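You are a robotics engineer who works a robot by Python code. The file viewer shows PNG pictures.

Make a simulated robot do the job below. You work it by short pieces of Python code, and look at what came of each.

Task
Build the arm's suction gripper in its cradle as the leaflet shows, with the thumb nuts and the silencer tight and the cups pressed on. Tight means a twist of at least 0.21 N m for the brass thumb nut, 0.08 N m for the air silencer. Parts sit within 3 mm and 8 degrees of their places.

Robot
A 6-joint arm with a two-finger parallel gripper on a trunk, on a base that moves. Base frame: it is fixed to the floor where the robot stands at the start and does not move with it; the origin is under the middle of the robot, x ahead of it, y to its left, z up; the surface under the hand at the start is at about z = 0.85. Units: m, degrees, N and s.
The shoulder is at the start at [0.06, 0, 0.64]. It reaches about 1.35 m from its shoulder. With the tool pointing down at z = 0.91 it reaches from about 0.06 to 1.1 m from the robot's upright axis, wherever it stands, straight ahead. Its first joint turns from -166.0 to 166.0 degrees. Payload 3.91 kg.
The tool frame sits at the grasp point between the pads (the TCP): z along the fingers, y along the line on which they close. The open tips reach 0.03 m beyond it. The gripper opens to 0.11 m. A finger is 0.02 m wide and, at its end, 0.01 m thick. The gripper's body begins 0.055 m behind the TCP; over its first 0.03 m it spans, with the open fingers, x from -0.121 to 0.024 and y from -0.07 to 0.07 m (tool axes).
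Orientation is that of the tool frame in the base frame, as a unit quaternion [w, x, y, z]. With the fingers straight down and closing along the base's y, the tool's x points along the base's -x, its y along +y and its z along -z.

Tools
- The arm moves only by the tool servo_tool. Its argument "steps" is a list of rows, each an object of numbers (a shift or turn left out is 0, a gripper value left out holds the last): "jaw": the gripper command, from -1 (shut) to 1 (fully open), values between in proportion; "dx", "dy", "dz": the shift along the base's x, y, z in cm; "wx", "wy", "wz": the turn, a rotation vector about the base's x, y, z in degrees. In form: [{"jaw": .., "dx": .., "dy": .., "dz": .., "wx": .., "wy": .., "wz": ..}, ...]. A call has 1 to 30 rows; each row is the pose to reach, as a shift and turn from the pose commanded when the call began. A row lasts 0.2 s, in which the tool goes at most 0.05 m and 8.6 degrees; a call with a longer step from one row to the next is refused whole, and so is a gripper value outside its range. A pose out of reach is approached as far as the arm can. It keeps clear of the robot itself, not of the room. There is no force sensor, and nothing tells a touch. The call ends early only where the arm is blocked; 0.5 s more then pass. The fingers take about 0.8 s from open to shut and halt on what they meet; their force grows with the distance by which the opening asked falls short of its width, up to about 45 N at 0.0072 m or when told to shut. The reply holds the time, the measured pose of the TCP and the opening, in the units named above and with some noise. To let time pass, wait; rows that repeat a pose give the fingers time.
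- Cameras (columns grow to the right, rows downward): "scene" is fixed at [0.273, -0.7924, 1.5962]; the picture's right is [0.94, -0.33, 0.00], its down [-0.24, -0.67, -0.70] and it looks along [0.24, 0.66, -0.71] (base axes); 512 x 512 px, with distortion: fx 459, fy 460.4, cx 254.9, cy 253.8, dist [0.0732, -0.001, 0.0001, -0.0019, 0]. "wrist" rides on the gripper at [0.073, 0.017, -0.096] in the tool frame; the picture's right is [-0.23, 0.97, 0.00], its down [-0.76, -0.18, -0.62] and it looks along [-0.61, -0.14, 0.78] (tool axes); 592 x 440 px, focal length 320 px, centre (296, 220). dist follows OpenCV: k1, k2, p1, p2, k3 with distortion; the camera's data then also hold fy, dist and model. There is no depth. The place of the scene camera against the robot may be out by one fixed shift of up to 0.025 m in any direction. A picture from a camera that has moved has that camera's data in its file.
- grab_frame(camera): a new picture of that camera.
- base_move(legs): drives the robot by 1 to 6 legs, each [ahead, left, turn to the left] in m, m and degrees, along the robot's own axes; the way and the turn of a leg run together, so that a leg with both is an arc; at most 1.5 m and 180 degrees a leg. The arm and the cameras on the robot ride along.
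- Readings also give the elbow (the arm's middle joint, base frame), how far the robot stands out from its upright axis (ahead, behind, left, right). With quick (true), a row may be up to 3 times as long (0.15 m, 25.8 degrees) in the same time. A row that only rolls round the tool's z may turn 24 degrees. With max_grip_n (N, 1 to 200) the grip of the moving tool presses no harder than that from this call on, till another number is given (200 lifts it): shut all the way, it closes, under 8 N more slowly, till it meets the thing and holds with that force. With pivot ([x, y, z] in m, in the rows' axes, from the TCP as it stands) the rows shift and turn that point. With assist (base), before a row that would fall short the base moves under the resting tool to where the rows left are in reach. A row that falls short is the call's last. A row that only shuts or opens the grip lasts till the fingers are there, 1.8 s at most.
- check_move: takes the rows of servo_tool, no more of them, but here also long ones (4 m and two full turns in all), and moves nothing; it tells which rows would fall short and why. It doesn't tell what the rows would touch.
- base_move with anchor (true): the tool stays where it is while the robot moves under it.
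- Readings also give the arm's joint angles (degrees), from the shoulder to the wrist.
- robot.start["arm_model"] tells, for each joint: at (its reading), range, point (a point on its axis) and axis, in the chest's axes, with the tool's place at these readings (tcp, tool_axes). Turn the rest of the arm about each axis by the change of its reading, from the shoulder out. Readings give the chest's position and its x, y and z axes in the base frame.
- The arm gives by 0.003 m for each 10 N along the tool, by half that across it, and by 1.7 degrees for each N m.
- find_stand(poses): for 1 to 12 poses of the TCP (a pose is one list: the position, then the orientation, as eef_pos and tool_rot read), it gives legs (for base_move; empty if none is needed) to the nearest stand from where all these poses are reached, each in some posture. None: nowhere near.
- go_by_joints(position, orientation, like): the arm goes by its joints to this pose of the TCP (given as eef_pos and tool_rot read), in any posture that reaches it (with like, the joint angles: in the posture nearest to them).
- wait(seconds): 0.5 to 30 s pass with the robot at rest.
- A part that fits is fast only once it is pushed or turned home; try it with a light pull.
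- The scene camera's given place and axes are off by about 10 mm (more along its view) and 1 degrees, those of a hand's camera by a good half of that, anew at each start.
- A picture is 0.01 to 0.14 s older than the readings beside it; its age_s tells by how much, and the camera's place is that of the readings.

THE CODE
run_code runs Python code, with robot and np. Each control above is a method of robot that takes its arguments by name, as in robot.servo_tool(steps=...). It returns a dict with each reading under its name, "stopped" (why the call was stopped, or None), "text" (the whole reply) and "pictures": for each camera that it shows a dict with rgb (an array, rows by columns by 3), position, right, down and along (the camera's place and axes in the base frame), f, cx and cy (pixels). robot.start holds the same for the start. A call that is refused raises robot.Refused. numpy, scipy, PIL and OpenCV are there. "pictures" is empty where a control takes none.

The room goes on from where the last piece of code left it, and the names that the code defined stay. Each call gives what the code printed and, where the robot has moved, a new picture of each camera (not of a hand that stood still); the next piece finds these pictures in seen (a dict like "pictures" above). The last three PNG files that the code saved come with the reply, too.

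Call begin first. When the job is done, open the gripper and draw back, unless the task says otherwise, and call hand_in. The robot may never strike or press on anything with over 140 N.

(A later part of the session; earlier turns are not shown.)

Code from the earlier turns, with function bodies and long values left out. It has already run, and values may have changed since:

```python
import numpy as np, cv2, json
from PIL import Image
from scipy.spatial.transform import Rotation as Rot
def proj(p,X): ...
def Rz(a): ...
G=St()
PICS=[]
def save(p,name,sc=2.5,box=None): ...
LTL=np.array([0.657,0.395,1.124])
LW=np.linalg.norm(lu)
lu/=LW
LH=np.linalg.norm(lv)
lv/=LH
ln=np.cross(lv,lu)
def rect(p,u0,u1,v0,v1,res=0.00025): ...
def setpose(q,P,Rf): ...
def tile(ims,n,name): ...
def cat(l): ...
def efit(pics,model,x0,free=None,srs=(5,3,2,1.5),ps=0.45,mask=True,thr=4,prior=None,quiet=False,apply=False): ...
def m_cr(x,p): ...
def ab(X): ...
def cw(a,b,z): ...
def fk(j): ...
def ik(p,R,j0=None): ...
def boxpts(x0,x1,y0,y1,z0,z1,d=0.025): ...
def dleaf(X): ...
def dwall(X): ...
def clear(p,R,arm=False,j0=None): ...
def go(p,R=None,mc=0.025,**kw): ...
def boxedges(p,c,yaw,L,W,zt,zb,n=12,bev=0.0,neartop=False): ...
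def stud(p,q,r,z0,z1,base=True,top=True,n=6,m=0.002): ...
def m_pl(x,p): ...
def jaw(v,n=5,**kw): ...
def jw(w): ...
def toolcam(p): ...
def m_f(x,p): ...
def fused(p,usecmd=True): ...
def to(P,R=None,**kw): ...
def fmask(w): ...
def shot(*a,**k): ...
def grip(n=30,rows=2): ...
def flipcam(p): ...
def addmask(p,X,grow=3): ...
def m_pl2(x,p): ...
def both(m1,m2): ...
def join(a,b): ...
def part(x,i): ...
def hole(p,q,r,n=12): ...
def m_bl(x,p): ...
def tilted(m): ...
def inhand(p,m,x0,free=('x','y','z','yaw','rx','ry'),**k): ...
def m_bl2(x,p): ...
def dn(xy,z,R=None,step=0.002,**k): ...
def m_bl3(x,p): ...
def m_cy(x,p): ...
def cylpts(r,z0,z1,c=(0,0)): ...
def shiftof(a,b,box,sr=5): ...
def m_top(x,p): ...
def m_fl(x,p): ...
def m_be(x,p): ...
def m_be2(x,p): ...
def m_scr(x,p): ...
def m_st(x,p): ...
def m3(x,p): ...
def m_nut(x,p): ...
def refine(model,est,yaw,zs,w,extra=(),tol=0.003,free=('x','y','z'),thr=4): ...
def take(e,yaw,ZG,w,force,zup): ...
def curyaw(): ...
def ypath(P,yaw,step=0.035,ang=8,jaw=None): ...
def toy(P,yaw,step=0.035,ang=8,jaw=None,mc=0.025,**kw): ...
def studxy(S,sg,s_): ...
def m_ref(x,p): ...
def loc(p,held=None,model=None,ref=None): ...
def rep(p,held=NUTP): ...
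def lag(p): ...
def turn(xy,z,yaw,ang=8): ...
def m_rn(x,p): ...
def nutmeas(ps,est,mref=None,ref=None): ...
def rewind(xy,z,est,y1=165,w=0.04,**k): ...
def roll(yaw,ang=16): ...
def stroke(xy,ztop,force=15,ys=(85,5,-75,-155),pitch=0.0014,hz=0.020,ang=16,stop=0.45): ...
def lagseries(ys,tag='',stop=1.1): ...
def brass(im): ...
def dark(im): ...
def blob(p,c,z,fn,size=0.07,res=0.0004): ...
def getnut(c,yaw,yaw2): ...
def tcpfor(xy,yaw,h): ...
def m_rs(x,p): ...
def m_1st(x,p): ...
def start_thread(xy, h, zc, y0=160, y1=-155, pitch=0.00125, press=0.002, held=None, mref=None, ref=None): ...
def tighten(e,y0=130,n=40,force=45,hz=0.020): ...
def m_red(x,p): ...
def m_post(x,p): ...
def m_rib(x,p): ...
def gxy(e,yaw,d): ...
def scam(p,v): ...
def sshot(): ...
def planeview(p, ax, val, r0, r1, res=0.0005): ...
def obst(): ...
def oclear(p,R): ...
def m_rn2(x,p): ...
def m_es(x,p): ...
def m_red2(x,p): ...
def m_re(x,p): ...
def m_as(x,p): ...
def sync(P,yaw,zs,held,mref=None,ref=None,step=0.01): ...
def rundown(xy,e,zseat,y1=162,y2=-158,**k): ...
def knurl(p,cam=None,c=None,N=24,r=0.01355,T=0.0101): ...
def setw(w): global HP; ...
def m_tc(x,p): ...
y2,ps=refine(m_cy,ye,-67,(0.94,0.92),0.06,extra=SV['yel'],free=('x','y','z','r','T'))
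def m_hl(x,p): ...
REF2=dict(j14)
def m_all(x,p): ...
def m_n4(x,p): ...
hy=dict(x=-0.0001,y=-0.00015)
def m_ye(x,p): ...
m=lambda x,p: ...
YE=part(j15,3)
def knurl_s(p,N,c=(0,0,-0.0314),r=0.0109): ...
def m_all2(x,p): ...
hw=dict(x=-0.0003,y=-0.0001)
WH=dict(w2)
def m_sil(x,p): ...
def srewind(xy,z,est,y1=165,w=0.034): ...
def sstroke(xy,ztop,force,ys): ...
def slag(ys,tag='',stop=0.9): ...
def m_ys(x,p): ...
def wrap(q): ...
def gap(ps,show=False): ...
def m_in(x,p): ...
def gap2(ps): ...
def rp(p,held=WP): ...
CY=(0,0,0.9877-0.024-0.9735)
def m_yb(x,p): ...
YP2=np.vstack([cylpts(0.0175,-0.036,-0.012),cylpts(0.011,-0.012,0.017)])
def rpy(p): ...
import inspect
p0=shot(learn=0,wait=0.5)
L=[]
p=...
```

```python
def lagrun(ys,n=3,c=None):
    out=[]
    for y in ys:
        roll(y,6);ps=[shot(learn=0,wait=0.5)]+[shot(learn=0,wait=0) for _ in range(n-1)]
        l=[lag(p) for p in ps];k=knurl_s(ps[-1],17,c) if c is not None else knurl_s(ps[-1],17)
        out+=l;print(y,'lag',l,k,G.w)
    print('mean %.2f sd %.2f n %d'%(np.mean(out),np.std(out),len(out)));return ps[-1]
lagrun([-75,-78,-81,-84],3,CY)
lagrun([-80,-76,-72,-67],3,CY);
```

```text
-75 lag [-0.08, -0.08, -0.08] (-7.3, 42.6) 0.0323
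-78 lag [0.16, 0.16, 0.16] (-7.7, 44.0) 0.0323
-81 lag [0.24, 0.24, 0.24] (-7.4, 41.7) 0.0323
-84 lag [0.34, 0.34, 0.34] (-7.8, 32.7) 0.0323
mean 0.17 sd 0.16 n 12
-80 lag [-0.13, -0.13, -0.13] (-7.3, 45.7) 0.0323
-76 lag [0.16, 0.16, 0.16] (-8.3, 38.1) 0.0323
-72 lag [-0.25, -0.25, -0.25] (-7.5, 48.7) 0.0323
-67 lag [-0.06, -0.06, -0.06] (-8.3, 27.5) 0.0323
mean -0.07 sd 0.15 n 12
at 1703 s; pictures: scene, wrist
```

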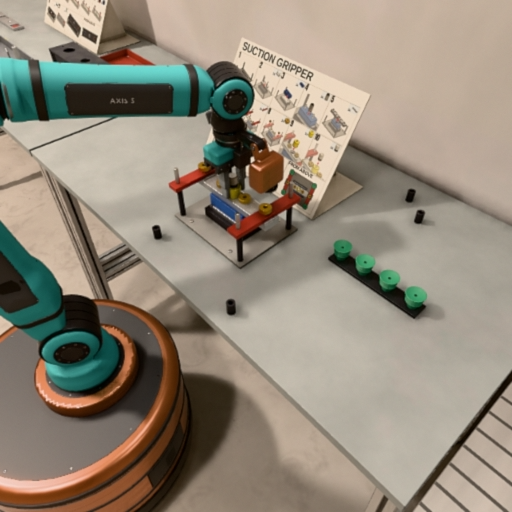

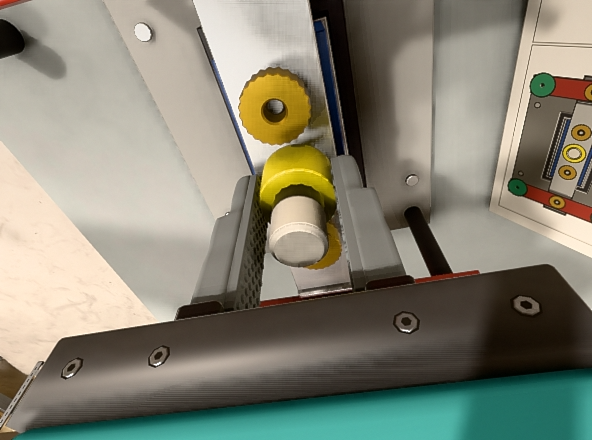

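```python
import os
print(LW,LH)
# rank stored pictures by how well they see leaflet points
def leafpt(u,v): return LTL+u*lu+v*lv
sc=[]
for i,p in enumerate(PICS):
    if p['rgb'].shape[1]!=592: continue
    c=leafpt(LW*0.4,LH*0.55);d=c-p['position'];dist=np.linalg.norm(d)
    if d@p['along']<0.05: continue
    uv=proj(p,c[None])[0]
    if 20<uv[0]<570 and 20<uv[1]<260: sc.append((round(dist/abs(d@ln/dist)**.5,3),i,uv.round()))
print(sorted(sc,key=lambda s:s[0])[:15])
for f in('l0.png','l1.png','l2.png'): print(f,Image.open(f).size)
```

```text
0.4149361396648887 0.3030521569116377
[(np.float64(0.207), 4, array([397.,  99.])), (np.float64(0.22), 7, array([410., 214.])), (np.float64(0.225), 5, array([197., 147.])), (np.float64(0.24), 6, array([222., 249.])), (np.float64(0.274), 25, array([360., 167.])), (np.float64(0.303), 26, array([374., 124.])), (np.float64(0.329), 24, array([381., 137.])), (np.float64(0.332), 23, array([367., 149.])), (np.float64(0.361), 17, array([363., 139.])), (np.float64(0.364), 22, array([346., 170.])), (np.float64(0.377), 27, array([348.,  85.])), (np.float64(0.385), 28, array([357.,  91.])), (np.float64(0.414), 18, array([332., 171.])), (np.float64(0.429), 9, array([509., 259.])), (np.float64(0.429), 10, array([509., 259.]))]
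l0.png (1334, 792)
l1.png (1375, 834)
l2.png (1539, 731)
at 1703 s; pictures: none, as the robot has not moved
```

View /workdir/runs/start0/l1.png

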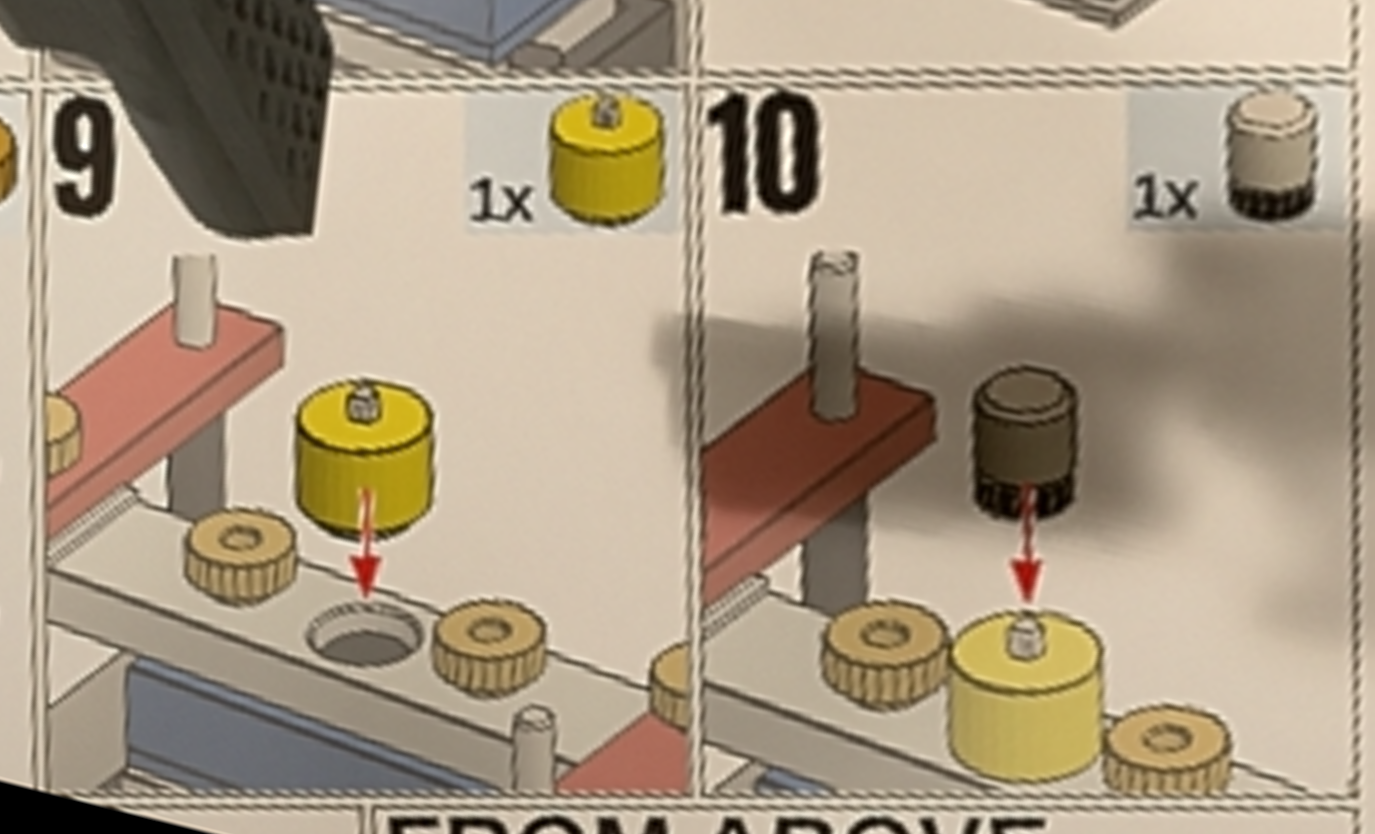

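```python
ims=[rect(PICS[i],0,LW,0,LH,0.0003) for i in (4,25)]
Image.fromarray(ims[0]).save('l0.png');Image.fromarray(ims[1]).save('l2.png')
print(YE,WH);print(open('printed.txt').read()[-300:]);print(os.listdir('pics')[:10],len(os.listdir('pics')))
# pictures with much yellow
def yel(im):
    h=cv2.cvtColor(im,cv2.COLOR_RGB2HSV);return (h[...,0]>24)&(h[...,0]<33)&(h[...,1]>170)&(h[...,2]>90)
print([(i,int(yel(p['rgb']).sum()),round(p['w'],3),round(p['cp'][2],3)) for i,p in enumerate(PICS) if i>560 and p['rgb'].shape[1]==592 and i<680])
```

```text
{'x': np.float64(0.49825969902099904), 'y': np.float64(0.006142818548209452), 'z': np.float64(0.9608145870223003), 'T': np.float64(0.022747226314928787), 'r': np.float64(0.017090593162212234), 'H': np.float64(0.0075186844340594), 'rt': 0.003} {'x': np.float64(0.8814004727644618), 'y': np.float64(-0.3322869988142173), 'z': np.float64(0.8760217351884162), 'T': np.float64(0.024013146260638964), 'r': np.float64(0.010890657506322381), 'Tb': np.float64(0.017039738439001025)}

['024_wrist.json', '1545_wrist.json', '2214_wrist.json', '289_wrist.png', '136_wrist.png', '898_wrist.json', '2365_wrist.json', '001_scene.png', '2393_wrist.json', '1262_wrist.json'] 1872
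[(561, 8, 0.026, np.float64(0.984)), (562, 14, 0.026, np.float64(0.984)), (563, 17, 0.026, np.float64(0.984)), (564, 24, 0.026, np.float64(0.984)), (565, 32, 0.026, np.float64(0.984)), (566, 35, 0.027, np.float64(0.984)), (567, 44, 0.027, np.float64(0.984)), (568, 228, 0.027, np.float64(0.984)), (569, 730, 0.026, np.float64(0.984)), (570, 718, 0.026, np.float64(0.984)), (571, 659, 0.026, np.float64(0.984)), (572, 386, 0.026, np.float64(0.984)), (573, 103, 0.027, np.float64(0.984)), (574, 73, 0.027, np.float64(0.984)), (575, 0, 0.027, np.float64(0.984)), (576, 0, 0.027, np.float64(0.984)), (577, 0, 0.027, np.float64(0.984)), (578, 1, 0.026, np.float64(0.984)), (579, 0, 0.026, np.float64(0.984)), (580, 0, 0.026, np.float64(0.984)), (581, 0, 0.04, np.float64(0.984)), (582, 0, 0.04, np.float64(0.984)), (583, 0, 0.04, np.float64(0.984)), (584, 0, 0.04, np.float64(0.984)), (585, 0, 0.04, np.float64(0.984)), (586, 0, 0.04, np.float64(0.984)), (587, 651, 0.11, np.float64(0.967)), (588, 569, 0.11, np.float64(0.967)), (589, 848, 0.11, np.float64(0.939)), (590, 2456, 0.06, np.float64(0.94)), (591, 3236, 0.06, np.float64(0.92)), (592, 4633, 0.032, np.float64(0.93)), (593, 4226, 0.032, np.float64(1.035)), (594, 4237, 0.032, np.float64(1.035)), (595, 4336, 0.032, np.float64(1.04)), (596, 4542, 0.032, np.float64(1.0)), (597, 4585, 0.032, np.float64(0.99)), (598, 4547, 0.032, np.float64(0.984)), (599, 4618, 0.032, np.float64(0.979)), (600, 4726, 0.032, np.float64(0.976)), (601, 4598, 0.032, np.float64(0.973)), (602, 4516, 0.032, np.float64(0.97)), (603, 4558, 0.032, np.float64(0.967)), (604, 4629, 0.032, np.float64(0.964)), (605, 4518, 0.032, np.float64(0.972)), (606, 4583, 0.032, np.float64(0.975)), (607, 4626, 0.032, np.float64(0.972)), (608, 3819, 0.055, np.float64(1.0)), (609, 1759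, 0.055, np.float64(1.019)), (610, 2083, 0.055, np.float64(1.02)), (611, 0, 0.11, np.float64(0.962)), (612, 0, 0.11, np.float64(0.962)), (613, 0, 0.11, np.float64(0.924)), (614, 0, 0.05, np.float64(0.925)), (615, 0, 0.05, np.float64(0.915)), (616, 0, 0.021, np.float64(0.93)), (617, 2182, 0.021, np.float64(1.025)), (618, 2027, 0.021, np.float64(1.015)), (619, 1418, 0.021, np.float64(1.008)), (620, 752, 0.021, np.float64(1.005)), (621, 857, 0.021, np.float64(0.999)), (622, 988, 0.021, np.float64(0.998)), (623, 1130, 0.021, np.float64(1.001)), (624, 1128, 0.021, np.float64(0.999)), (625, 855, 0.021, np.float64(1.0)), (626, 803, 0.021, np.float64(0.998)), (627, 928, 0.021, np.float64(0.996)), (628, 1092, 0.021, np.float64(0.995)), (629, 1112, 0.021, np.float64(0.998)), (630, 1044, 0.021, np.float64(0.997)), (631, 1267, 0.034, np.float64(0.997)), (632, 2353, 0.034, np.float64(0.998)), (633, 910, 0.034, np.float64(0.998)), (634, 772, 0.021, np.float64(0.997)), (635, 1952, 0.021, np.float64(0.996)), (636, 1936, 0.021, np.float64(0.996)), (637, 2009, 0.021, np.float64(0.995)), (638, 1093, 0.021, np.float64(0.995)), (639, 1186, 0.035, np.float64(0.995)), (640, 2316, 0.035, np.float64(0.996)), (641, 872, 0.035, np.float64(0.996)), (642, 708, 0.021, np.float64(0.996)), (643, 2001, 0.021, np.float64(0.995)), (644, 1929, 0.021, np.float64(0.995)), (645, 1979, 0.021, np.float64(0.995)), (646, 1127, 0.021, np.float64(0.994)), (647, 1268, 0.034, np.float64(0.994)), (648, 2335, 0.034, np.float64(0.995)), (649, 903, 0.034, np.float64(0.995)), (650, 834, 0.021, np.float64(0.995)), (651, 954, 0.021, np.float64(0.994)), (652, 2018, 0.021, np.float64(0.994)), (653, 1686, 0.021, np.float64(0.994)), (654, 1833, 0.021, np.float64(0.994)), (655, 1815, 0.021, np.float64(0.994)), (656, 1709, 0.021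, np.float64(0.994)), (657, 1964, 0.021, np.float64(0.994)), (658, 1806, 0.021, np.float64(0.993)), (659, 1158, 0.021, np.float64(0.993)), (660, 1275, 0.034, np.float64(0.993)), (661, 2264, 0.034, np.float64(0.994)), (662, 868, 0.034, np.float64(0.994)), (663, 2208, 0.034, np.float64(0.995)), (664, 1898, 0.034, np.float64(0.995)), (665, 1786, 0.034, np.float64(0.995)), (666, 2061, 0.034, np.float64(0.995)), (667, 1762, 0.034, np.float64(0.995)), (668, 1891, 0.034, np.float64(0.995)), (669, 1904, 0.034, np.float64(0.995)), (670, 1914, 0.034, np.float64(0.995)), (671, 2012, 0.034, np.float64(0.995)), (672, 2097, 0.034, np.float64(0.995)), (673, 2028, 0.034, np.float64(0.995)), (674, 2009, 0.034, np.float64(0.995)), (675, 2007, 0.034, np.float64(0.995)), (676, 2310, 0.034, np.float64(0.995)), (677, 2381, 0.034, np.float64(0.995)), (678, 2344, 0.034, np.float64(0.995)), (679, 2349, 0.034, np.float64(0.995))]
at 1703 s; pictures: l0.png, l2.png
```

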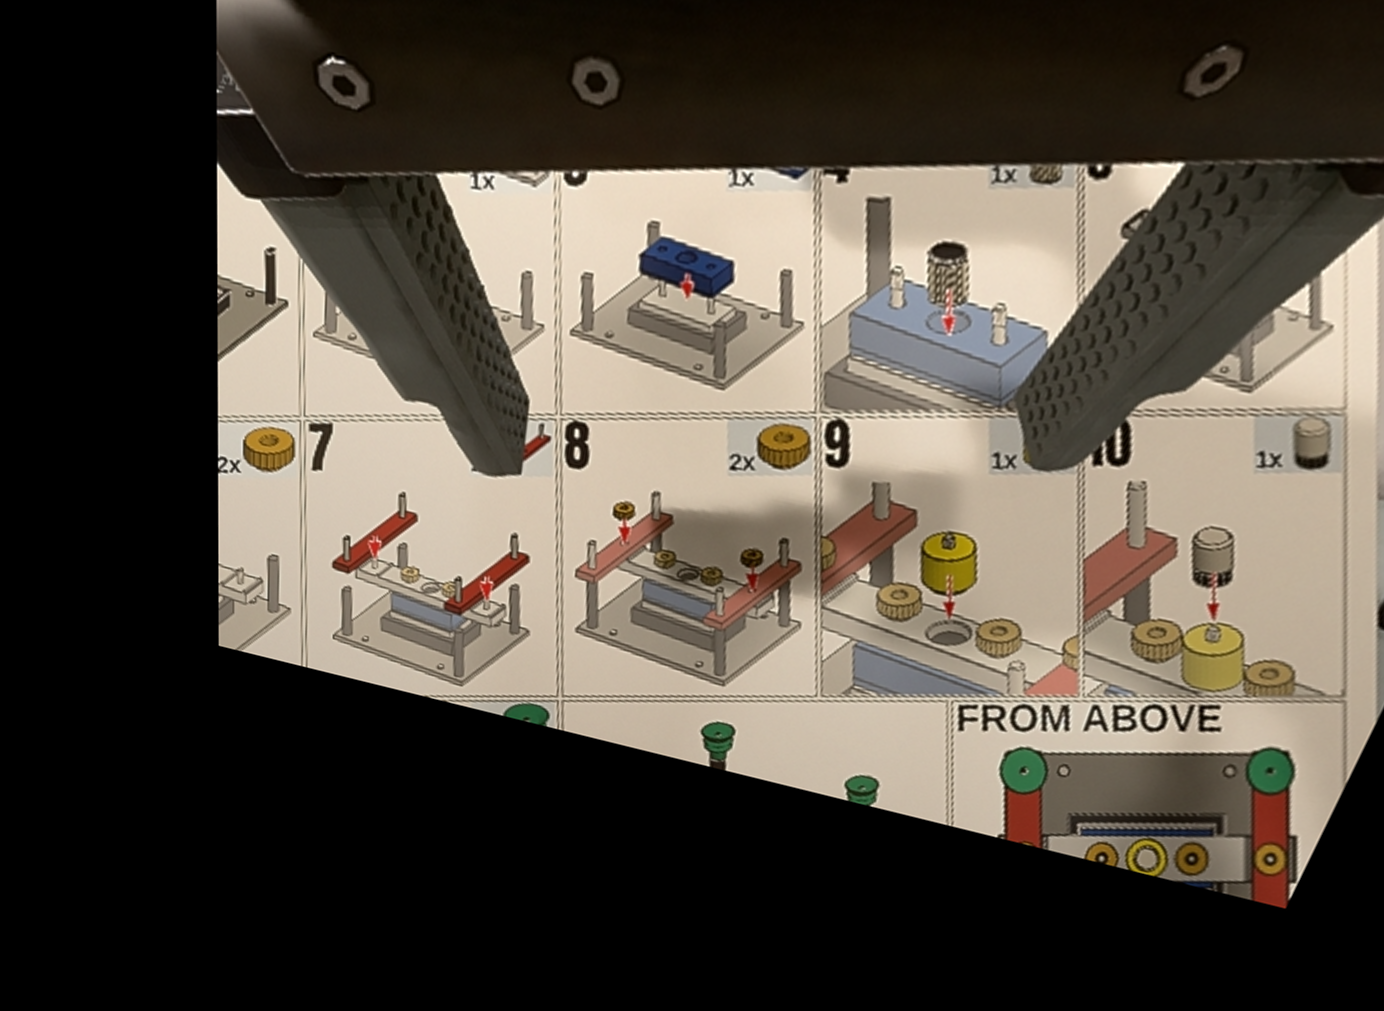

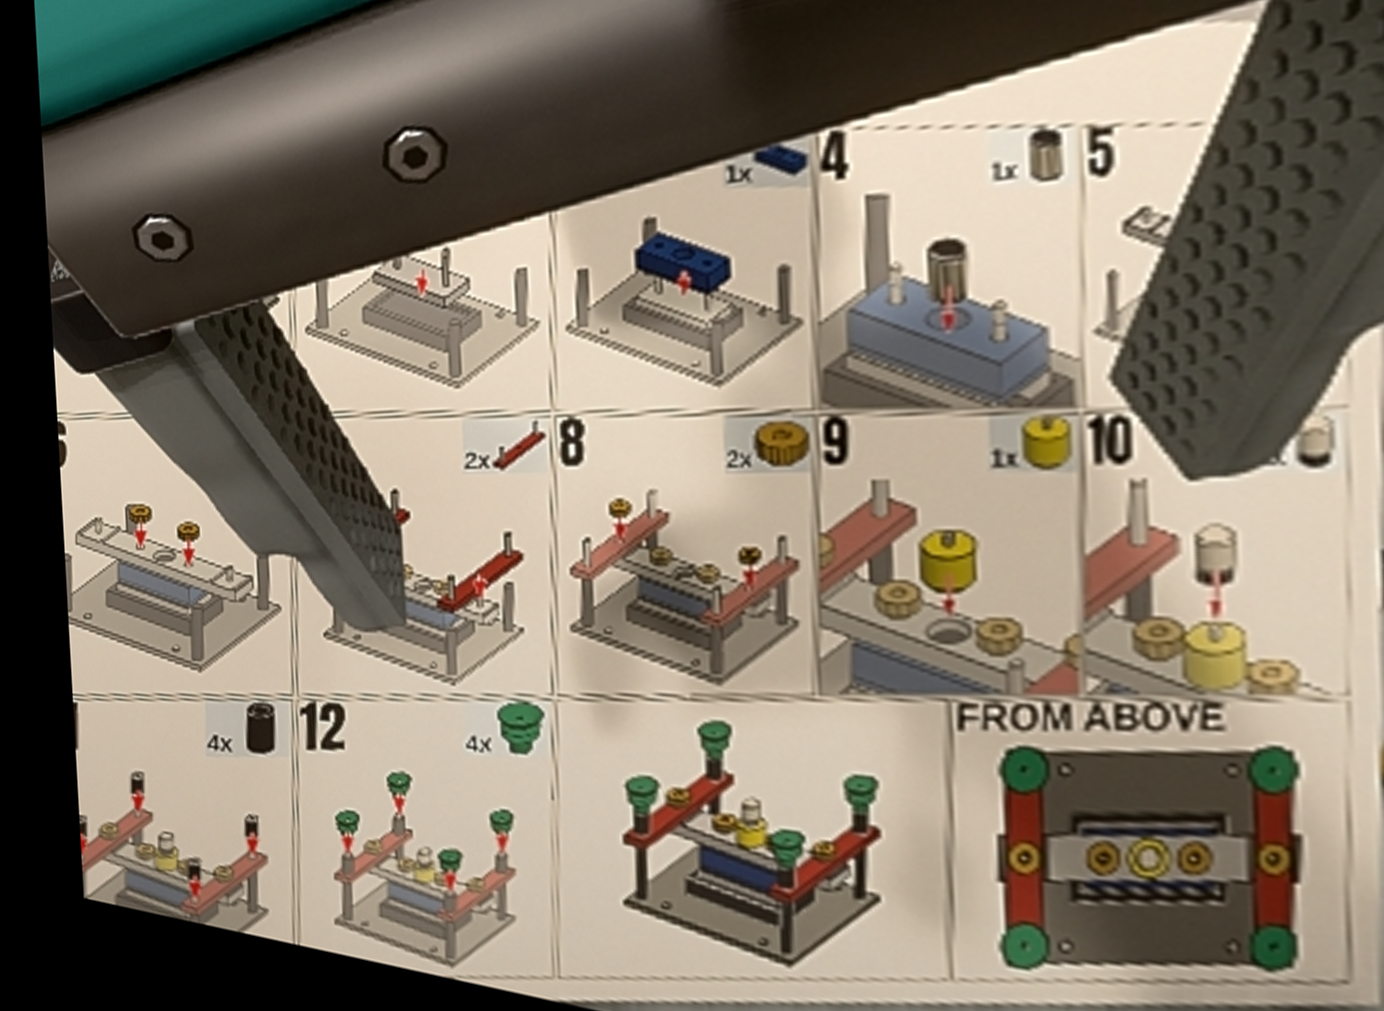

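```python
def cropat(p,X,h=50,sc=5):
    u,v=proj(p,np.array([X]))[0].round().astype(int);im=np.pad(p['rgb'],((h,h),(h,h),(0,0)))[v:v+2*h,u:u+2*h]
    return cv2.resize(im,None,fx=sc,fy=sc,interpolation=cv2.INTER_CUBIC)
print(y2)
tile([cropat(PICS[i],[y2['x'],y2['y'],0.865],45) for i in(587,588,589,590,591)]+[cropat(PICS[593],[0.4982,0.006,0.937],45)],3,'a.png')
for i in list(range(595,609))+list(range(700,756)):
    p=PICS[i];M,Rf=fused(p,False)
    print(i,'cmd z %.1f'%(p['cp'][2]*1e3),'M-cp',((M-p['cp'])*1e3).round(1),'w',p['w'],'yaw %.0f'%np.degrees(np.arctan2(-p['cR'][1,0],-p['cR'][0,0])),'lag %.2f'%Rot.from_matrix(Rf@p['cR'].T).as_rotvec(degrees=True)[2])
```

```text
{'x': np.float64(0.5221113050629187), 'y': np.float64(-0.47470404714401465), 'z': np.float64(0.8772074368922433), 'T': np.float64(0.02262230543040305), 'r': np.float64(0.017090593162212234)}
595 cmd z 1039.6 M-cp [-0.8  1.7 -0.2] w 0.0324 yaw 23 lag 0.10
596 cmd z 999.7 M-cp [-0.4  1.8  0.5] w 0.0324 yaw -67 lag 0.14
597 cmd z 989.7 M-cp [-1.3  1.6  0.9] w 0.0324 yaw -67 lag 0.16
598 cmd z 983.7 M-cp [-1.  2.  1.] w 0.0324 yaw -67 lag 0.18
599 cmd z 978.5 M-cp [-1.1  1.9  0.2] w 0.0324 yaw -67 lag 0.15
600 cmd z 975.5 M-cp [-1.1  1.3  0.5] w 0.0324 yaw -67 lag 0.08
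601 cmd z 972.5 M-cp [-0.5  1.8  1. ] w 0.0324 yaw -67 lag 0.12
602 cmd z 969.5 M-cp [-1.4  1.4  3.5] w 0.0324 yaw -67 lag 0.14
603 cmd z 966.5 M-cp [-1.3  1.3  6.5] w 0.0324 yaw -67 lag 0.14
604 cmd z 963.5 M-cp [-1.3  1.3  9.5] w 0.0324 yaw -67 lag 0.14
605 cmd z 972.0 M-cp [-1.2  1.2  1. ] w 0.0324 yaw -67 lag 0.14
606 cmd z 974.5 M-cp [-1.3  1.2 -1.5] w 0.0324 yaw -67 lag 0.14
607 cmd z 971.5 M-cp [-1.4  1.1  1.5] w 0.0324 yaw -67 lag 0.15
608 cmd z 999.5 M-cp [-1.6  2.3  0.7] w 0.0551 yaw -67 lag 0.22
700 cmd z 994.6 M-cp [-0.7  0.9  0.2] w 0.0215 yaw 28 lag -0.23
701 cmd z 994.6 M-cp [0. 2. 1.] w 0.0215 yaw 24 lag -0.03
702 cmd z 994.6 M-cp [-0.3  2.2  0.7] w 0.0215 yaw 20 lag 0.19
703 cmd z 994.1 M-cp [-1.6  1.8  1.5] w 0.0215 yaw 20 lag 0.12
704 cmd z 996.8 M-cp [-1.1  1.9 -0.2] w 0.0215 yaw 20 lag 0.11
705 cmd z 994.1 M-cp [-0.7  1.8  0.8] w 0.0215 yaw 20 lag 0.13
706 cmd z 973.1 M-cp [-0.8  1.   0.4] w 0.0503 yaw -52 lag 0.12
707 cmd z 973.1 M-cp [-0.6  0.7  0.9] w 0.0326 yaw -55 lag -0.25
708 cmd z 973.1 M-cp [-0.6  2.1  1. ] w 0.0326 yaw -58 lag 0.10
709 cmd z 973.1 M-cp [-0.2  2.1  0.4] w 0.0326 yaw -61 lag 0.13
710 cmd z 973.1 M-cp [-0.9  1.7  1.1] w 0.0326 yaw -64 lag -0.21
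711 cmd z 973.1 M-cp [-0.1  2.   1.2] w 0.0326 yaw -67 lag 0.09
712 cmd z 973.1 M-cp [0.1 1.6 1.5] w 0.0326 yaw -70 lag -0.24
713 cmd z 973.1 M-cp [-0.2  1.5  1.3] w 0.0326 yaw -73 lag 0.16
714 cmd z 973.1 M-cp [0.2 1.2 0.8] w 0.0326 yaw -76 lag 0.10
715 cmd z 973.1 M-cp [-0.6  1.1  1.1] w 0.0326 yaw -79 lag 0.09
716 cmd z 973.1 M-cp [-1.1  1.7  0.9] w 0.0326 yaw -82 lag 0.12
717 cmd z 973.1 M-cp [-0.5  1.6  1. ] w 0.0323 yaw -67 lag -0.05
718 cmd z 975.6 M-cp [-0.4  1.7 -1.5] w 0.0323 yaw -67 lag -0.06
719 cmd z 973.1 M-cp [-0.4  1.7  1. ] w 0.0323 yaw -67 lag -0.06
720 cmd z 969.6 M-cp [-0.5  1.6  4.5] w 0.0323 yaw -67 lag -0.06
721 cmd z 966.6 M-cp [-0.5  1.6  7.5] w 0.0323 yaw -67 lag -0.07
722 cmd z 963.6 M-cp [-0.6  1.6 10.5] w 0.0323 yaw -67 lag -0.12
723 cmd z 973.1 M-cp [-0.5  1.6  1. ] w 0.0323 yaw -67 lag -0.12
724 cmd z 975.6 M-cp [-0.4  1.6 -1.5] w 0.0323 yaw -67 lag -0.12
725 cmd z 973.1 M-cp [-0.5  1.6  1. ] w 0.0323 yaw -67 lag -0.12
726 cmd z 973.1 M-cp [-0.5  1.6  1. ] w 0.0323 yaw -67 lag -0.12
727 cmd z 973.1 M-cp [-1.1  1.6  1.2] w 0.0323 yaw -68 lag -0.06
728 cmd z 973.1 M-cp [-0.8  1.6  1.6] w 0.0323 yaw -68 lag 0.01
729 cmd z 973.1 M-cp [-0.9  1.4  0.7] w 0.0323 yaw -69 lag 0.13
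730 cmd z 973.1 M-cp [-0.6  1.6  0.8] w 0.0323 yaw -70 lag 0.24
731 cmd z 973.1 M-cp [-0.8  1.4  0.8] w 0.0323 yaw -72 lag 0.06
732 cmd z 973.1 M-cp [-0.5  1.7  1. ] w 0.0323 yaw -75 lag -0.08
733 cmd z 973.1 M-cp [-0.5  1.7  1. ] w 0.0323 yaw -75 lag -0.08
734 cmd z 973.1 M-cp [-0.5  1.7  1. ] w 0.0323 yaw -75 lag -0.08
735 cmd z 973.1 M-cp [-0.9  1.6  0.5] w 0.0323 yaw -78 lag 0.16
736 cmd z 973.1 M-cp [-0.9  1.6  0.5] w 0.0323 yaw -78 lag 0.16
737 cmd z 973.1 M-cp [-0.9  1.6  0.5] w 0.0323 yaw -78 lag 0.16
738 cmd z 973.1 M-cp [-0.9  1.2  1. ] w 0.0323 yaw -81 lag 0.24
739 cmd z 973.1 M-cp [-0.9  1.2  1. ] w 0.0323 yaw -81 lag 0.24
740 cmd z 973.1 M-cp [-0.9  1.2  1. ] w 0.0323 yaw -81 lag 0.24
741 cmd z 973.1 M-cp [-0.3  0.6  1.1] w 0.0323 yaw -84 lag 0.34
742 cmd z 973.1 M-cp [-0.3  0.6  1.1] w 0.0323 yaw -84 lag 0.34
743 cmd z 973.1 M-cp [-0.3  0.6  1.1] w 0.0323 yaw -84 lag 0.34
744 cmd z 973.1 M-cp [-0.6  1.2  1. ] w 0.0323 yaw -80 lag -0.13
745 cmd z 973.1 M-cp [-0.6  1.2  1. ] w 0.0323 yaw -80 lag -0.13
746 cmd z 973.1 M-cp [-0.6  1.2  1. ] w 0.0323 yaw -80 lag -0.13
747 cmd z 973.1 M-cp [-0.4  1.6  0.5] w 0.0323 yaw -76 lag 0.16
748 cmd z 973.1 M-cp [-0.4  1.6  0.5] w 0.0323 yaw -76 lag 0.16
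749 cmd z 973.1 M-cp [-0.4  1.6  0.5] w 0.0323 yaw -76 lag 0.16
750 cmd z 973.1 M-cp [0.5 1.3 0.5] w 0.0323 yaw -72 lag -0.25
751 cmd z 973.1 M-cp [0.5 1.3 0.5] w 0.0323 yaw -72 lag -0.25
752 cmd z 973.1 M-cp [0.5 1.3 0.5] w 0.0323 yaw -72 lag -0.25
753 cmd z 973.1 M-cp [-0.5  1.4  1.3] w 0.0323 yaw -67 lag -0.06
754 cmd z 973.1 M-cp [-0.5  1.4  1.3] w 0.0323 yaw -67 lag -0.06
755 cmd z 973.1 M-cp [-0.5  1.4  1.3] w 0.0323 yaw -67 lag -0.06
at 1703 s; pictures: a.png
```

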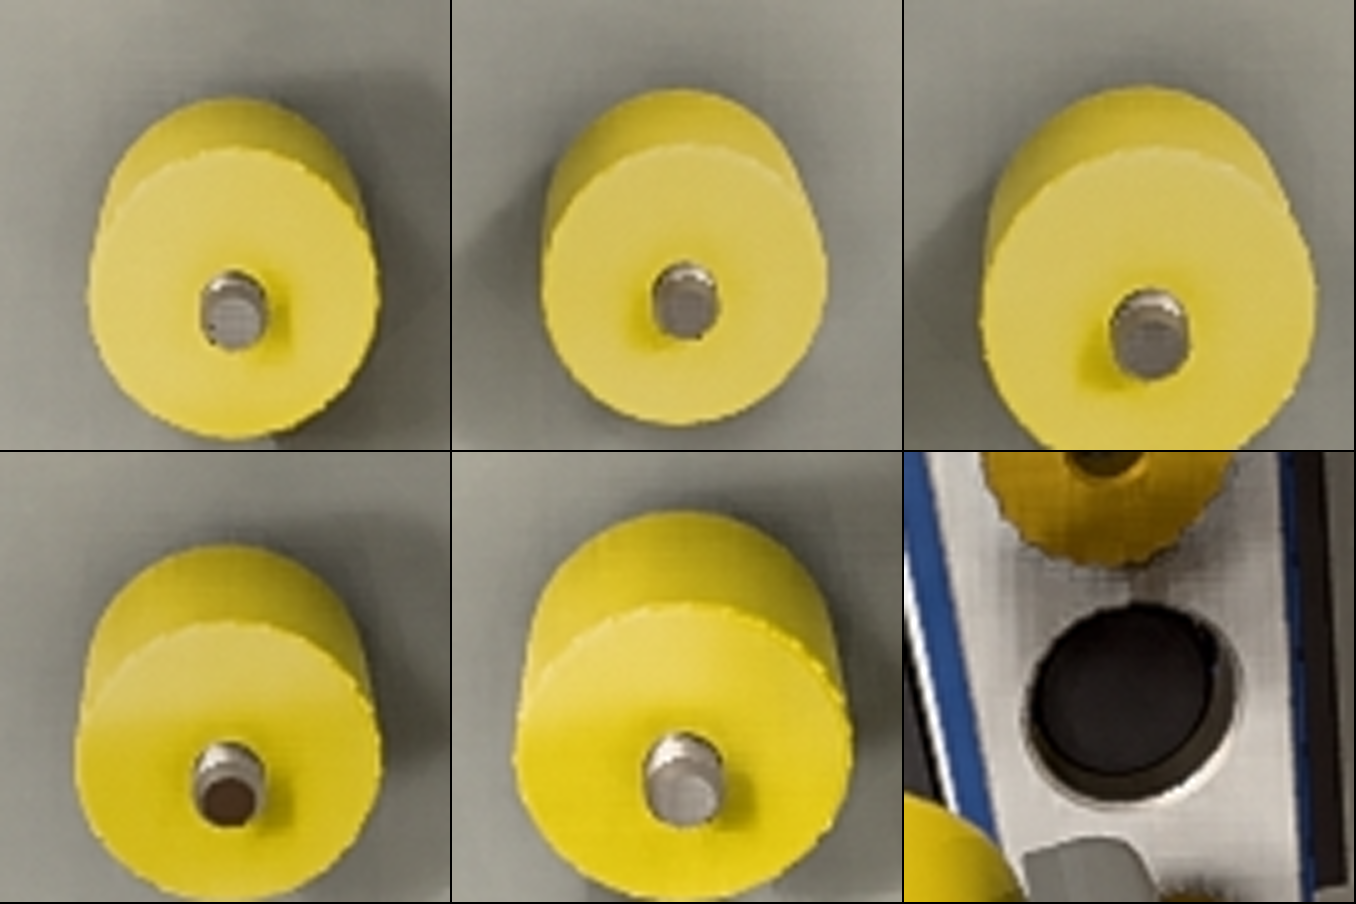

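```python
def crop(p,box,sc=4): return cv2.resize(p['rgb'][box[1]:box[3],box[0]:box[2]],None,fx=sc,fy=sc,interpolation=cv2.INTER_CUBIC)
bx=(225,90,365,270)
tile([crop(PICS[i],bx,3) for i in(703,704,705,717,718,722)],3,'a.png')
for a,b in((703,704),(703,705),(717,718),(717,722),(717,724),(605,606),(605,604)):
    print(a,b,shiftof(PICS[a],PICS[b],(120,10,230,150)))
```

```text
703 704 (np.float32(0.21), np.float32(-0.97), 0.98)
703 705 (np.float32(0.25), np.float32(-0.06), 0.99)
717 718 (np.float32(-0.0), np.float32(0.01), 1.0)
717 722 (np.float32(-0.1), np.float32(0.24), 0.99)
717 724 (np.float32(-0.05), np.float32(0.11), 1.0)
605 606 (np.float32(-0.05), np.float32(0.02), 1.0)
605 604 (np.float32(-0.06), np.float32(0.15), 1.0)
at 1703 s; pictures: a.png
```

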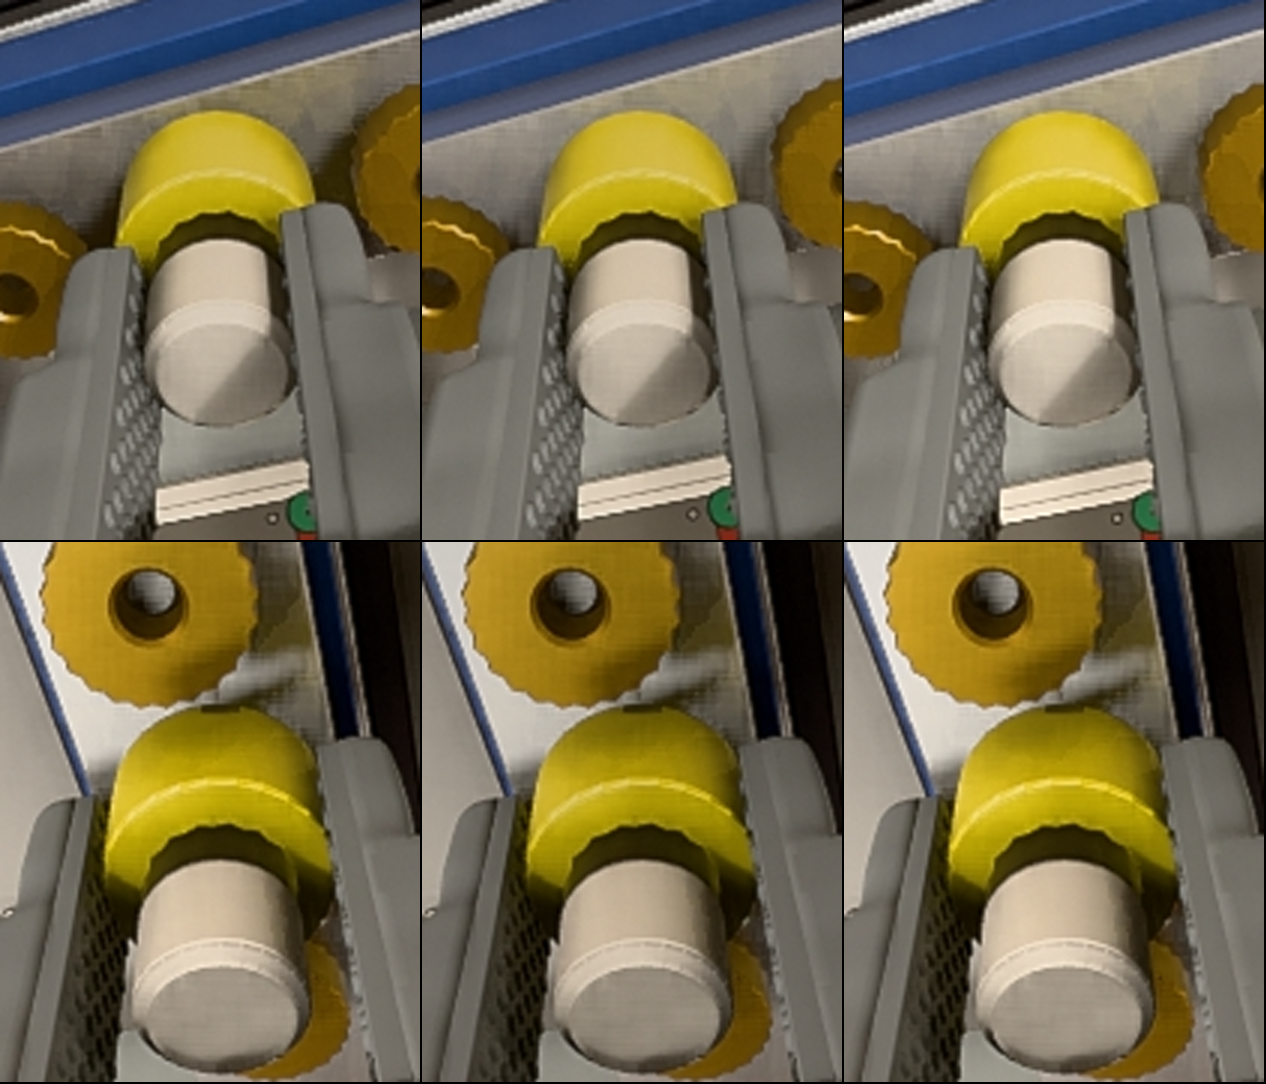

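```python
def vlag(p,held=YP2,ret=False):
    q=dict(p);setpose(q,p['cp']+p.get('off',G.off),p['cR']);q['mask']=fmask(p['w'])
    if held is not None: addmask(q,held,2)
    c=q['P']
    def m(x,pp):
        Q=Rz(x['yaw']);return [((P-c)@Q.T+c,T@Q.T) for P,T in m_all(REF2,pp)]
    r=efit([q],m,dict(yaw=0.0),free=['yaw'],ps=2,srs=(4,2,1.5),thr=3,quiet=True)
    return (-r['yaw'],G.D[0]*1e3) if ret else -r['yaw']
for i in list(range(706,719))+[722,724,726,727,728,729,730,731,732,735,738,741,744,747,750,753]:
    p=PICS[i];l,d=vlag(p,YP2,True);print(i,'yaw %.1f'%np.degrees(np.arctan2(-p['cR'][1,0],-p['cR'][0,0])),'w',p['w'],'vlag %.2f'%l,d.round(2))
tile([crop(PICS[i],(250,125,345,200),4) for i in(707,710,713,716,717,726,731,741,753)],3,'a.png')
```

```text
706 yaw -52.0 w 0.0503 vlag -0.34 [-0.34 -0.8  -0.69]
707 yaw -55.0 w 0.0326 vlag -0.51 [-0.03 -0.41 -0.36]
708 yaw -58.0 w 0.0326 vlag 0.04 [ 0.13 -0.21 -0.48]
709 yaw -61.0 w 0.0326 vlag -0.06 [0.12 0.21 0.07]
710 yaw -64.0 w 0.0326 vlag 0.07 [ 0.04  0.17 -0.21]
711 yaw -67.0 w 0.0326 vlag 0.31 [ 0.82 -0.02 -0.38]
712 yaw -70.0 w 0.0326 vlag -0.27 [0.76 0.13 0.11]
713 yaw -73.0 w 0.0326 vlag -0.11 [0.44 0.17 0.52]
714 yaw -76.0 w 0.0326 vlag -0.12 [0.5  0.47 0.48]
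715 yaw -79.0 w 0.0326 vlag -0.09 [ 0.19 -0.13  0.58]
716 yaw -82.0 w 0.0326 vlag -0.23 [0.17 0.03 0.43]
717 yaw -67.0 w 0.0323 vlag -0.44 [0.44 0.06 0.42]
718 yaw -67.0 w 0.0323 vlag -0.47 [ 0.43  0.09 -2.01]
722 yaw -67.0 w 0.0323 vlag 0.04 [0.18 0.21 0.06]
724 yaw -67.0 w 0.0323 vlag -0.47 [ 0.44  0.07 -2.05]
726 yaw -67.0 w 0.0323 vlag -0.47 [0.43 0.01 0.39]
727 yaw -67.5 w 0.0323 vlag 0.11 [ 0.5  -0.12 -0.25]
728 yaw -68.0 w 0.0323 vlag 0.10 [ 0.49 -0.2  -0.4 ]
729 yaw -69.0 w 0.0323 vlag -0.09 [ 0.4  -0.08  0.22]
730 yaw -70.0 w 0.0323 vlag 0.03 [ 0.42 -0.01  0.31]
731 yaw -72.0 w 0.0323 vlag -0.09 [ 0.38 -0.03  0.23]
732 yaw -75.0 w 0.0323 vlag -0.25 [0.36 0.15 0.63]
735 yaw -78.0 w 0.0323 vlag -0.13 [0.28 0.05 0.49]
738 yaw -81.0 w 0.0323 vlag -0.01 [ 0.26 -0.13  0.24]
741 yaw -84.0 w 0.0323 vlag 0.04 [ 0.21 -0.09  0.25]
744 yaw -80.0 w 0.0323 vlag -0.39 [0.35 0.01 0.33]
747 yaw -76.0 w 0.0323 vlag 0.37 [0.72 0.07 0.14]
750 yaw -72.0 w 0.0323 vlag -0.07 [0.69 0.03 0.03]
753 yaw -67.0 w 0.0323 vlag -0.32 [ 0.53 -0.09  0.07]
at 1703 s; pictures: a.png
```

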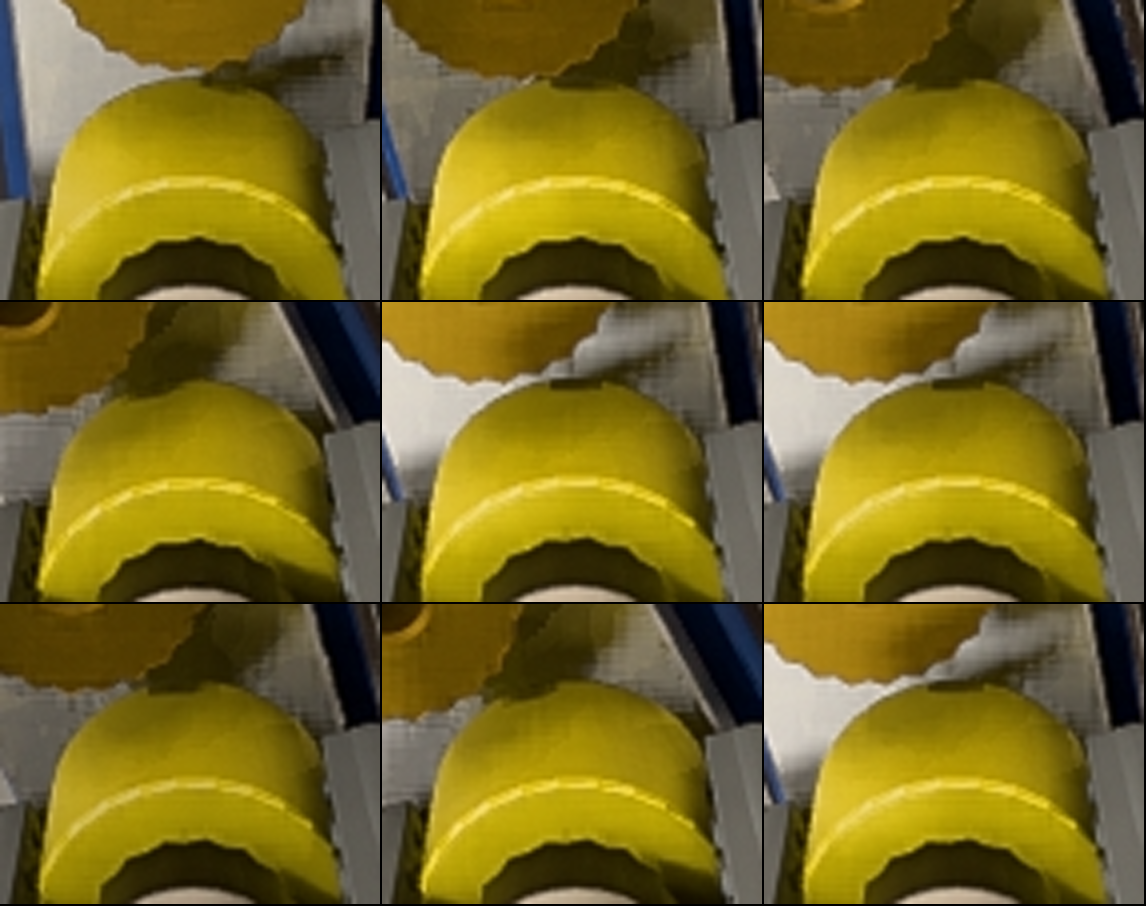

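```python
def relyaw(a,b,show=False):
    # pose change of b against a beyond the commanded change, from far features (leaflet, cradle plate, table)
    qa=setpose(dict(a),a['cp']+G.off,a['cR']);qb=setpose(dict(b),b['cp']+G.off,b['cR'])
    ga,gb=[cv2.cvtColor(p['rgb'],cv2.COLOR_RGB2GRAY) for p in(a,b)]
    X=[]
    # leaflet corners
    pts=cv2.goodFeaturesToTrack(ga,300,0.03,5,mask=cv2.erode(fmask(a['w']),np.ones((15,15),np.uint8)))[:,0]
    for u,v in pts:
        d=qa['along']+(u-296)/320*qa['right']+(v-220)/320*qa['down'];t=((LTL-qa['position'])@ln)/(d@ln);P=qa['position']+t*d
        if t>0 and 0.01<(P-LTL)@lu<LW-0.01 and 0.01<(P-LTL)@lv<LH-0.01: X.append(P)
    X=np.array(X);ua=proj(qa,X).astype(np.float32);ub0=proj(qb,X).astype(np.float32)
    ub,s,e=cv2.calcOpticalFlowPyrLK(ga,gb,ua.reshape(-1,1,2),ub0.reshape(-1,1,2).copy(),winSize=(15,15),maxLevel=1,flags=cv2.OPTFLOW_USE_INITIAL_FLOW)
    ub=ub[:,0];q1=setpose(dict(b),b['cp']+G.off,Rz(1)@b['cR']);J=proj(q1,X)-ub0
    est=((ub-ub0)*J).sum(1)/(J*J).sum(1);est=est[s[:,0]>0]
    return round(float(np.median(est)),3),round(float(np.std(est)),3),len(est)
for a,b in((750,731),(717,753),(717,711),(717,726),(717,727),(717,728),(717,729),(717,730),(717,731),(717,732),(717,712),(717,713),(731,713),(732,714),(735,715),(717,605),(717,597)):
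    print(a,b,relyaw(PICS[a],PICS[b]))
```

```text
750 731 (0.218, 1.22, 58)
717 753 (0.18, 0.055, 60)
717 711 (0.261, 0.032, 60)
717 726 (-0.037, 0.025, 60)
717 727 (0.068, 0.052, 60)
717 728 (0.133, 0.181, 60)
717 729 (0.255, 0.176, 59)
717 730 (0.311, 0.749, 54)
717 731 (0.045, 1.612, 51)
717 732 (-0.034, 2.119, 42)
717 712 (0.0, 0.232, 51)
717 713 (0.164, 0.586, 49)
731 713 (0.046, 0.251, 55)
732 714 (0.265, 0.278, 39)
735 715 (-0.217, 0.33, 22)
717 605 (0.467, 0.161, 60)
717 597 (0.31, 1.222, 60)
at 1703 s; pictures: none, as the robot has not moved
```

```python
s=''
for i in range(616,707):
    p=PICS[i];s+='%d:%.0f/w%.0f/z%.1f  '%(i,np.degrees(np.arctan2(-p['cR'][1,0],-p['cR'][0,0])),p['w']*1e3,(fused(p,False)[0][2]-0.0007)*1e3)
print(s);print(hy,hw)
for ids in((608,609,610),(631,632,633),(639,640,641),(647,648,649),(660,661,662),(706,)):
    x=dict(REF2);x.update({k+'3':v for k,v in YE.items()});m=lambda x,p: m_all(x,p)+m_cy(part(x,3),p)
    r=efit([PICS[i] for i in ids],m,x,free=['x3','y3','z3'],srs=(3,2,1.5),thr=3,ps=0.8,quiet=True);print(ids,[round(r[k]*1e3,2) for k in('x3','y3','z3')])
```

```text
616:-67/w21/z930.1  617:165/w21/z1024.5  618:165/w21/z1015.6  619:165/w21/z1007.4  620:165/w21/z1005.5  621:165/w21/z999.0  622:-155/w21/z997.8  623:-155/w21/z1000.7  624:-155/w21/z999.0  625:165/w21/z999.8  626:165/w21/z998.1  627:165/w21/z998.1  628:-155/w21/z996.4  629:-155/w21/z997.1  630:-155/w21/z997.1  631:-155/w34/z995.5  632:5/w34/z997.4  633:165/w34/z996.9  634:165/w22/z997.1  635:85/w22/z996.7  636:5/w22/z996.2  637:-75/w22/z995.1  638:-155/w22/z995.1  639:-155/w34/z993.7  640:5/w34/z995.2  641:165/w34/z995.9  642:165/w21/z995.2  643:85/w21/z995.5  644:5/w21/z995.1  645:-75/w21/z994.6  646:-155/w21/z994.6  647:-155/w34/z993.6  648:5/w34/z995.1  649:165/w34/z994.6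  650:165/w21/z993.8  651:130/w21/z994.5  652:95/w21/z993.5  653:60/w21/z994.0  654:25/w21/z994.4  655:-10/w21/z994.2  656:-45/w21/z993.6  657:-80/w21/z993.1  658:-115/w21/z993.7  659:-155/w21/z992.9  660:-155/w34/z993.5  661:5/w34/z993.7  662:165/w34/z994.1  663:96/w34/z994.1  664:92/w34/z994.3  665:88/w34/z993.9  666:84/w34/z994.2  667:80/w34/z993.4  668:76/w34/z993.4  669:72/w34/z994.3  670:68/w34/z993.6  671:64/w34/z993.8  672:60/w34/z993.9  673:56/w34/z994.0  674:52/w34/z993.2  675:48/w34/z995.0  676:44/w34/z994.0  677:40/w34/z994.9  678:36/w34/z994.9  679:32/w34/z994.2  680:28/w34/z994.2  681:24/w34/z994.4  682:20/w34/z994.4  683:96/w22/z994.1  684:92/w22/z994.5  685:88/w22/z994.2  686:84/w22/z994.8  687:80/w22/z993.8  688:76/w22/z993.8  689:72/w22/z994.1  690:68/w22/z994.0  691:64/w22/z994.0  692:60/w22/z994.0  693:56/w22/z994.2  694:52/w22/z994.1  695:48/w22/z993.7  696:44/w22/z994.3  697:40/w22/z994.4  698:36/w22/z994.5  699:32/w22/z994.7  700:28/w22/z994.1  701:24/w22/z994.9  702:20/w22/z994.6  703:20/w22/z994.9  704:20/w22/z995.9  705:20/w22/z994.2  706:-52/w50/z972.8  
{'x': -0.0001, 'y': -0.00015} {'x': -0.0003, 'y': -0.0001}
(608, 609, 610) [np.float64(497.58), np.float64(5.46), np.float64(961.45)]
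(631, 632, 633) [np.float64(498.26), np.float64(5.65), np.float64(961.18)]
(639, 640, 641) [np.float64(497.83), np.float64(5.73), np.float64(959.73)]
(647, 648, 649) [np.float64(498.18), np.float64(6.66), np.float64(959.08)]
(660, 661, 662) [np.float64(498.55), np.float64(5.91), np.float64(959.7)]
(706,) [np.float64(497.5), np.float64(6.17), np.float64(962.34)]
at 1703 s; pictures: none, as the robot has not moved
```

```python
XYy=(G.p+G.off)[:2].copy();z0=(G.p+G.off)[2];print(XYy,z0)
pa=shot(learn=0,wait=0.5)
for dz in(0.0015,0.0028,0):
    p=dn(XYy,z0+dz);print('    shift',shiftof(pa,p,(235,65,315,140)),shiftof(pa,p,(500,170,560,215)))
```

```text
[0.4981 0.0059] 0.9735
z 975.0 dev [ 0.6 -0.1 -0.6] rot [-0.05 -0.04 -0.06] w 0.0323
    shift (np.float32(0.0), np.float32(-0.02), 1.0) (np.float32(0.01), np.float32(0.02), 1.0)
z 976.3 dev [ 0.6 -0.1 -1.9] rot [-0.05  0.01 -0.06] w 0.0323
    shift (np.float32(0.01), np.float32(-0.03), 1.0) (np.float32(0.04), np.float32(0.02), 1.0)
z 973.5 dev [ 0.5 -0.1  0.9] rot [-0.04 -0.05 -0.06] w 0.0323
    shift (np.float32(0.04), np.float32(-0.03), 1.0) (np.float32(0.03), np.float32(-0.02), 1.0)
at 1707 s; pictures: scene, wrist
```

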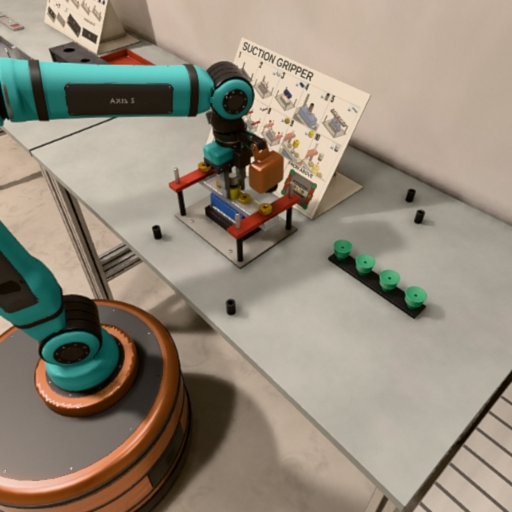

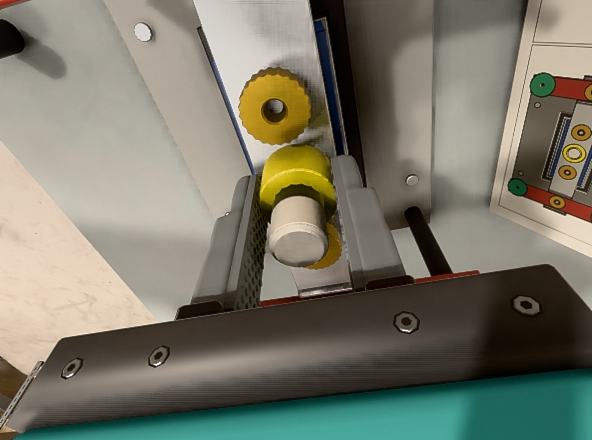

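```python
jaw(jw(0.046),4);pa=shot(learn=0,wait=0.6);print('open dev',(pa['dev']*1e3).round(1),G.w)
XS=XYy+[0.0002,0.0]
to([*XS,0.995],step=0.006);pb=shot(learn=0);print('dev',(pb['dev']*1e3).round(1))
print('grip',grip(14,3));pc=shot(learn=0,wait=0.5);print('dev',(pc['dev']*1e3).round(1),shiftof(pb,pc,(235,45,315,110)),shiftof(pb,pc,(500,150,560,195)))
T1=[pb,pc]
for dz in(0.0015,0.0026,0):
    p=dn(XS,0.995+dz);T1.append(p);print('    shift',shiftof(pc,p,(235,45,315,110)),shiftof(pc,p,(500,150,560,195)),'sil',shiftof(pc,p,(275,160,320,230)))
tile([crop(p,(225,40,365,270),2) for p in T1],5,'a.png')
```

```text
open dev [ 0.2 -0.3  0.9] 0.0463
dev [ 0.5 -0.1 -0.3]
grip 0.021
dev [ 0.1  0.5 -0.6] (np.float32(0.77), np.float32(0.17), 0.99) (np.float32(1.15), np.float32(0.56), 0.97)
z 996.5 dev [-0.2  0.4  0.1] rot [-0.13  0.31 -0.04] w 0.021
    shift (np.float32(0.24), np.float32(-0.35), 0.98) (np.float32(-1.63), np.float32(-0.91), 0.96) sil (np.float32(-0.05), np.float32(-0.02), 1.0)
z 997.6 dev [-0.5 -0.1  0.4] rot [-0.01  0.23  0.02] w 0.021
    shift (np.float32(0.78), np.float32(-1.38), 0.98) (np.float32(-2.08), np.float32(-1.8), 0.98) sil (np.float32(-0.03), np.float32(-0.03), 0.99)
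z 995.0 dev [-0.1  0.6  0.1] rot [-0.1   0.3   0.01] w 0.021
    shift (np.float32(0.1), np.float32(0.94), 0.99) (np.float32(-0.23), np.float32(0.3), 0.97) sil (np.float32(-0.04), np.float32(0.01), 1.0)
at 1718 s; pictures: scene, wrist, a.png
```

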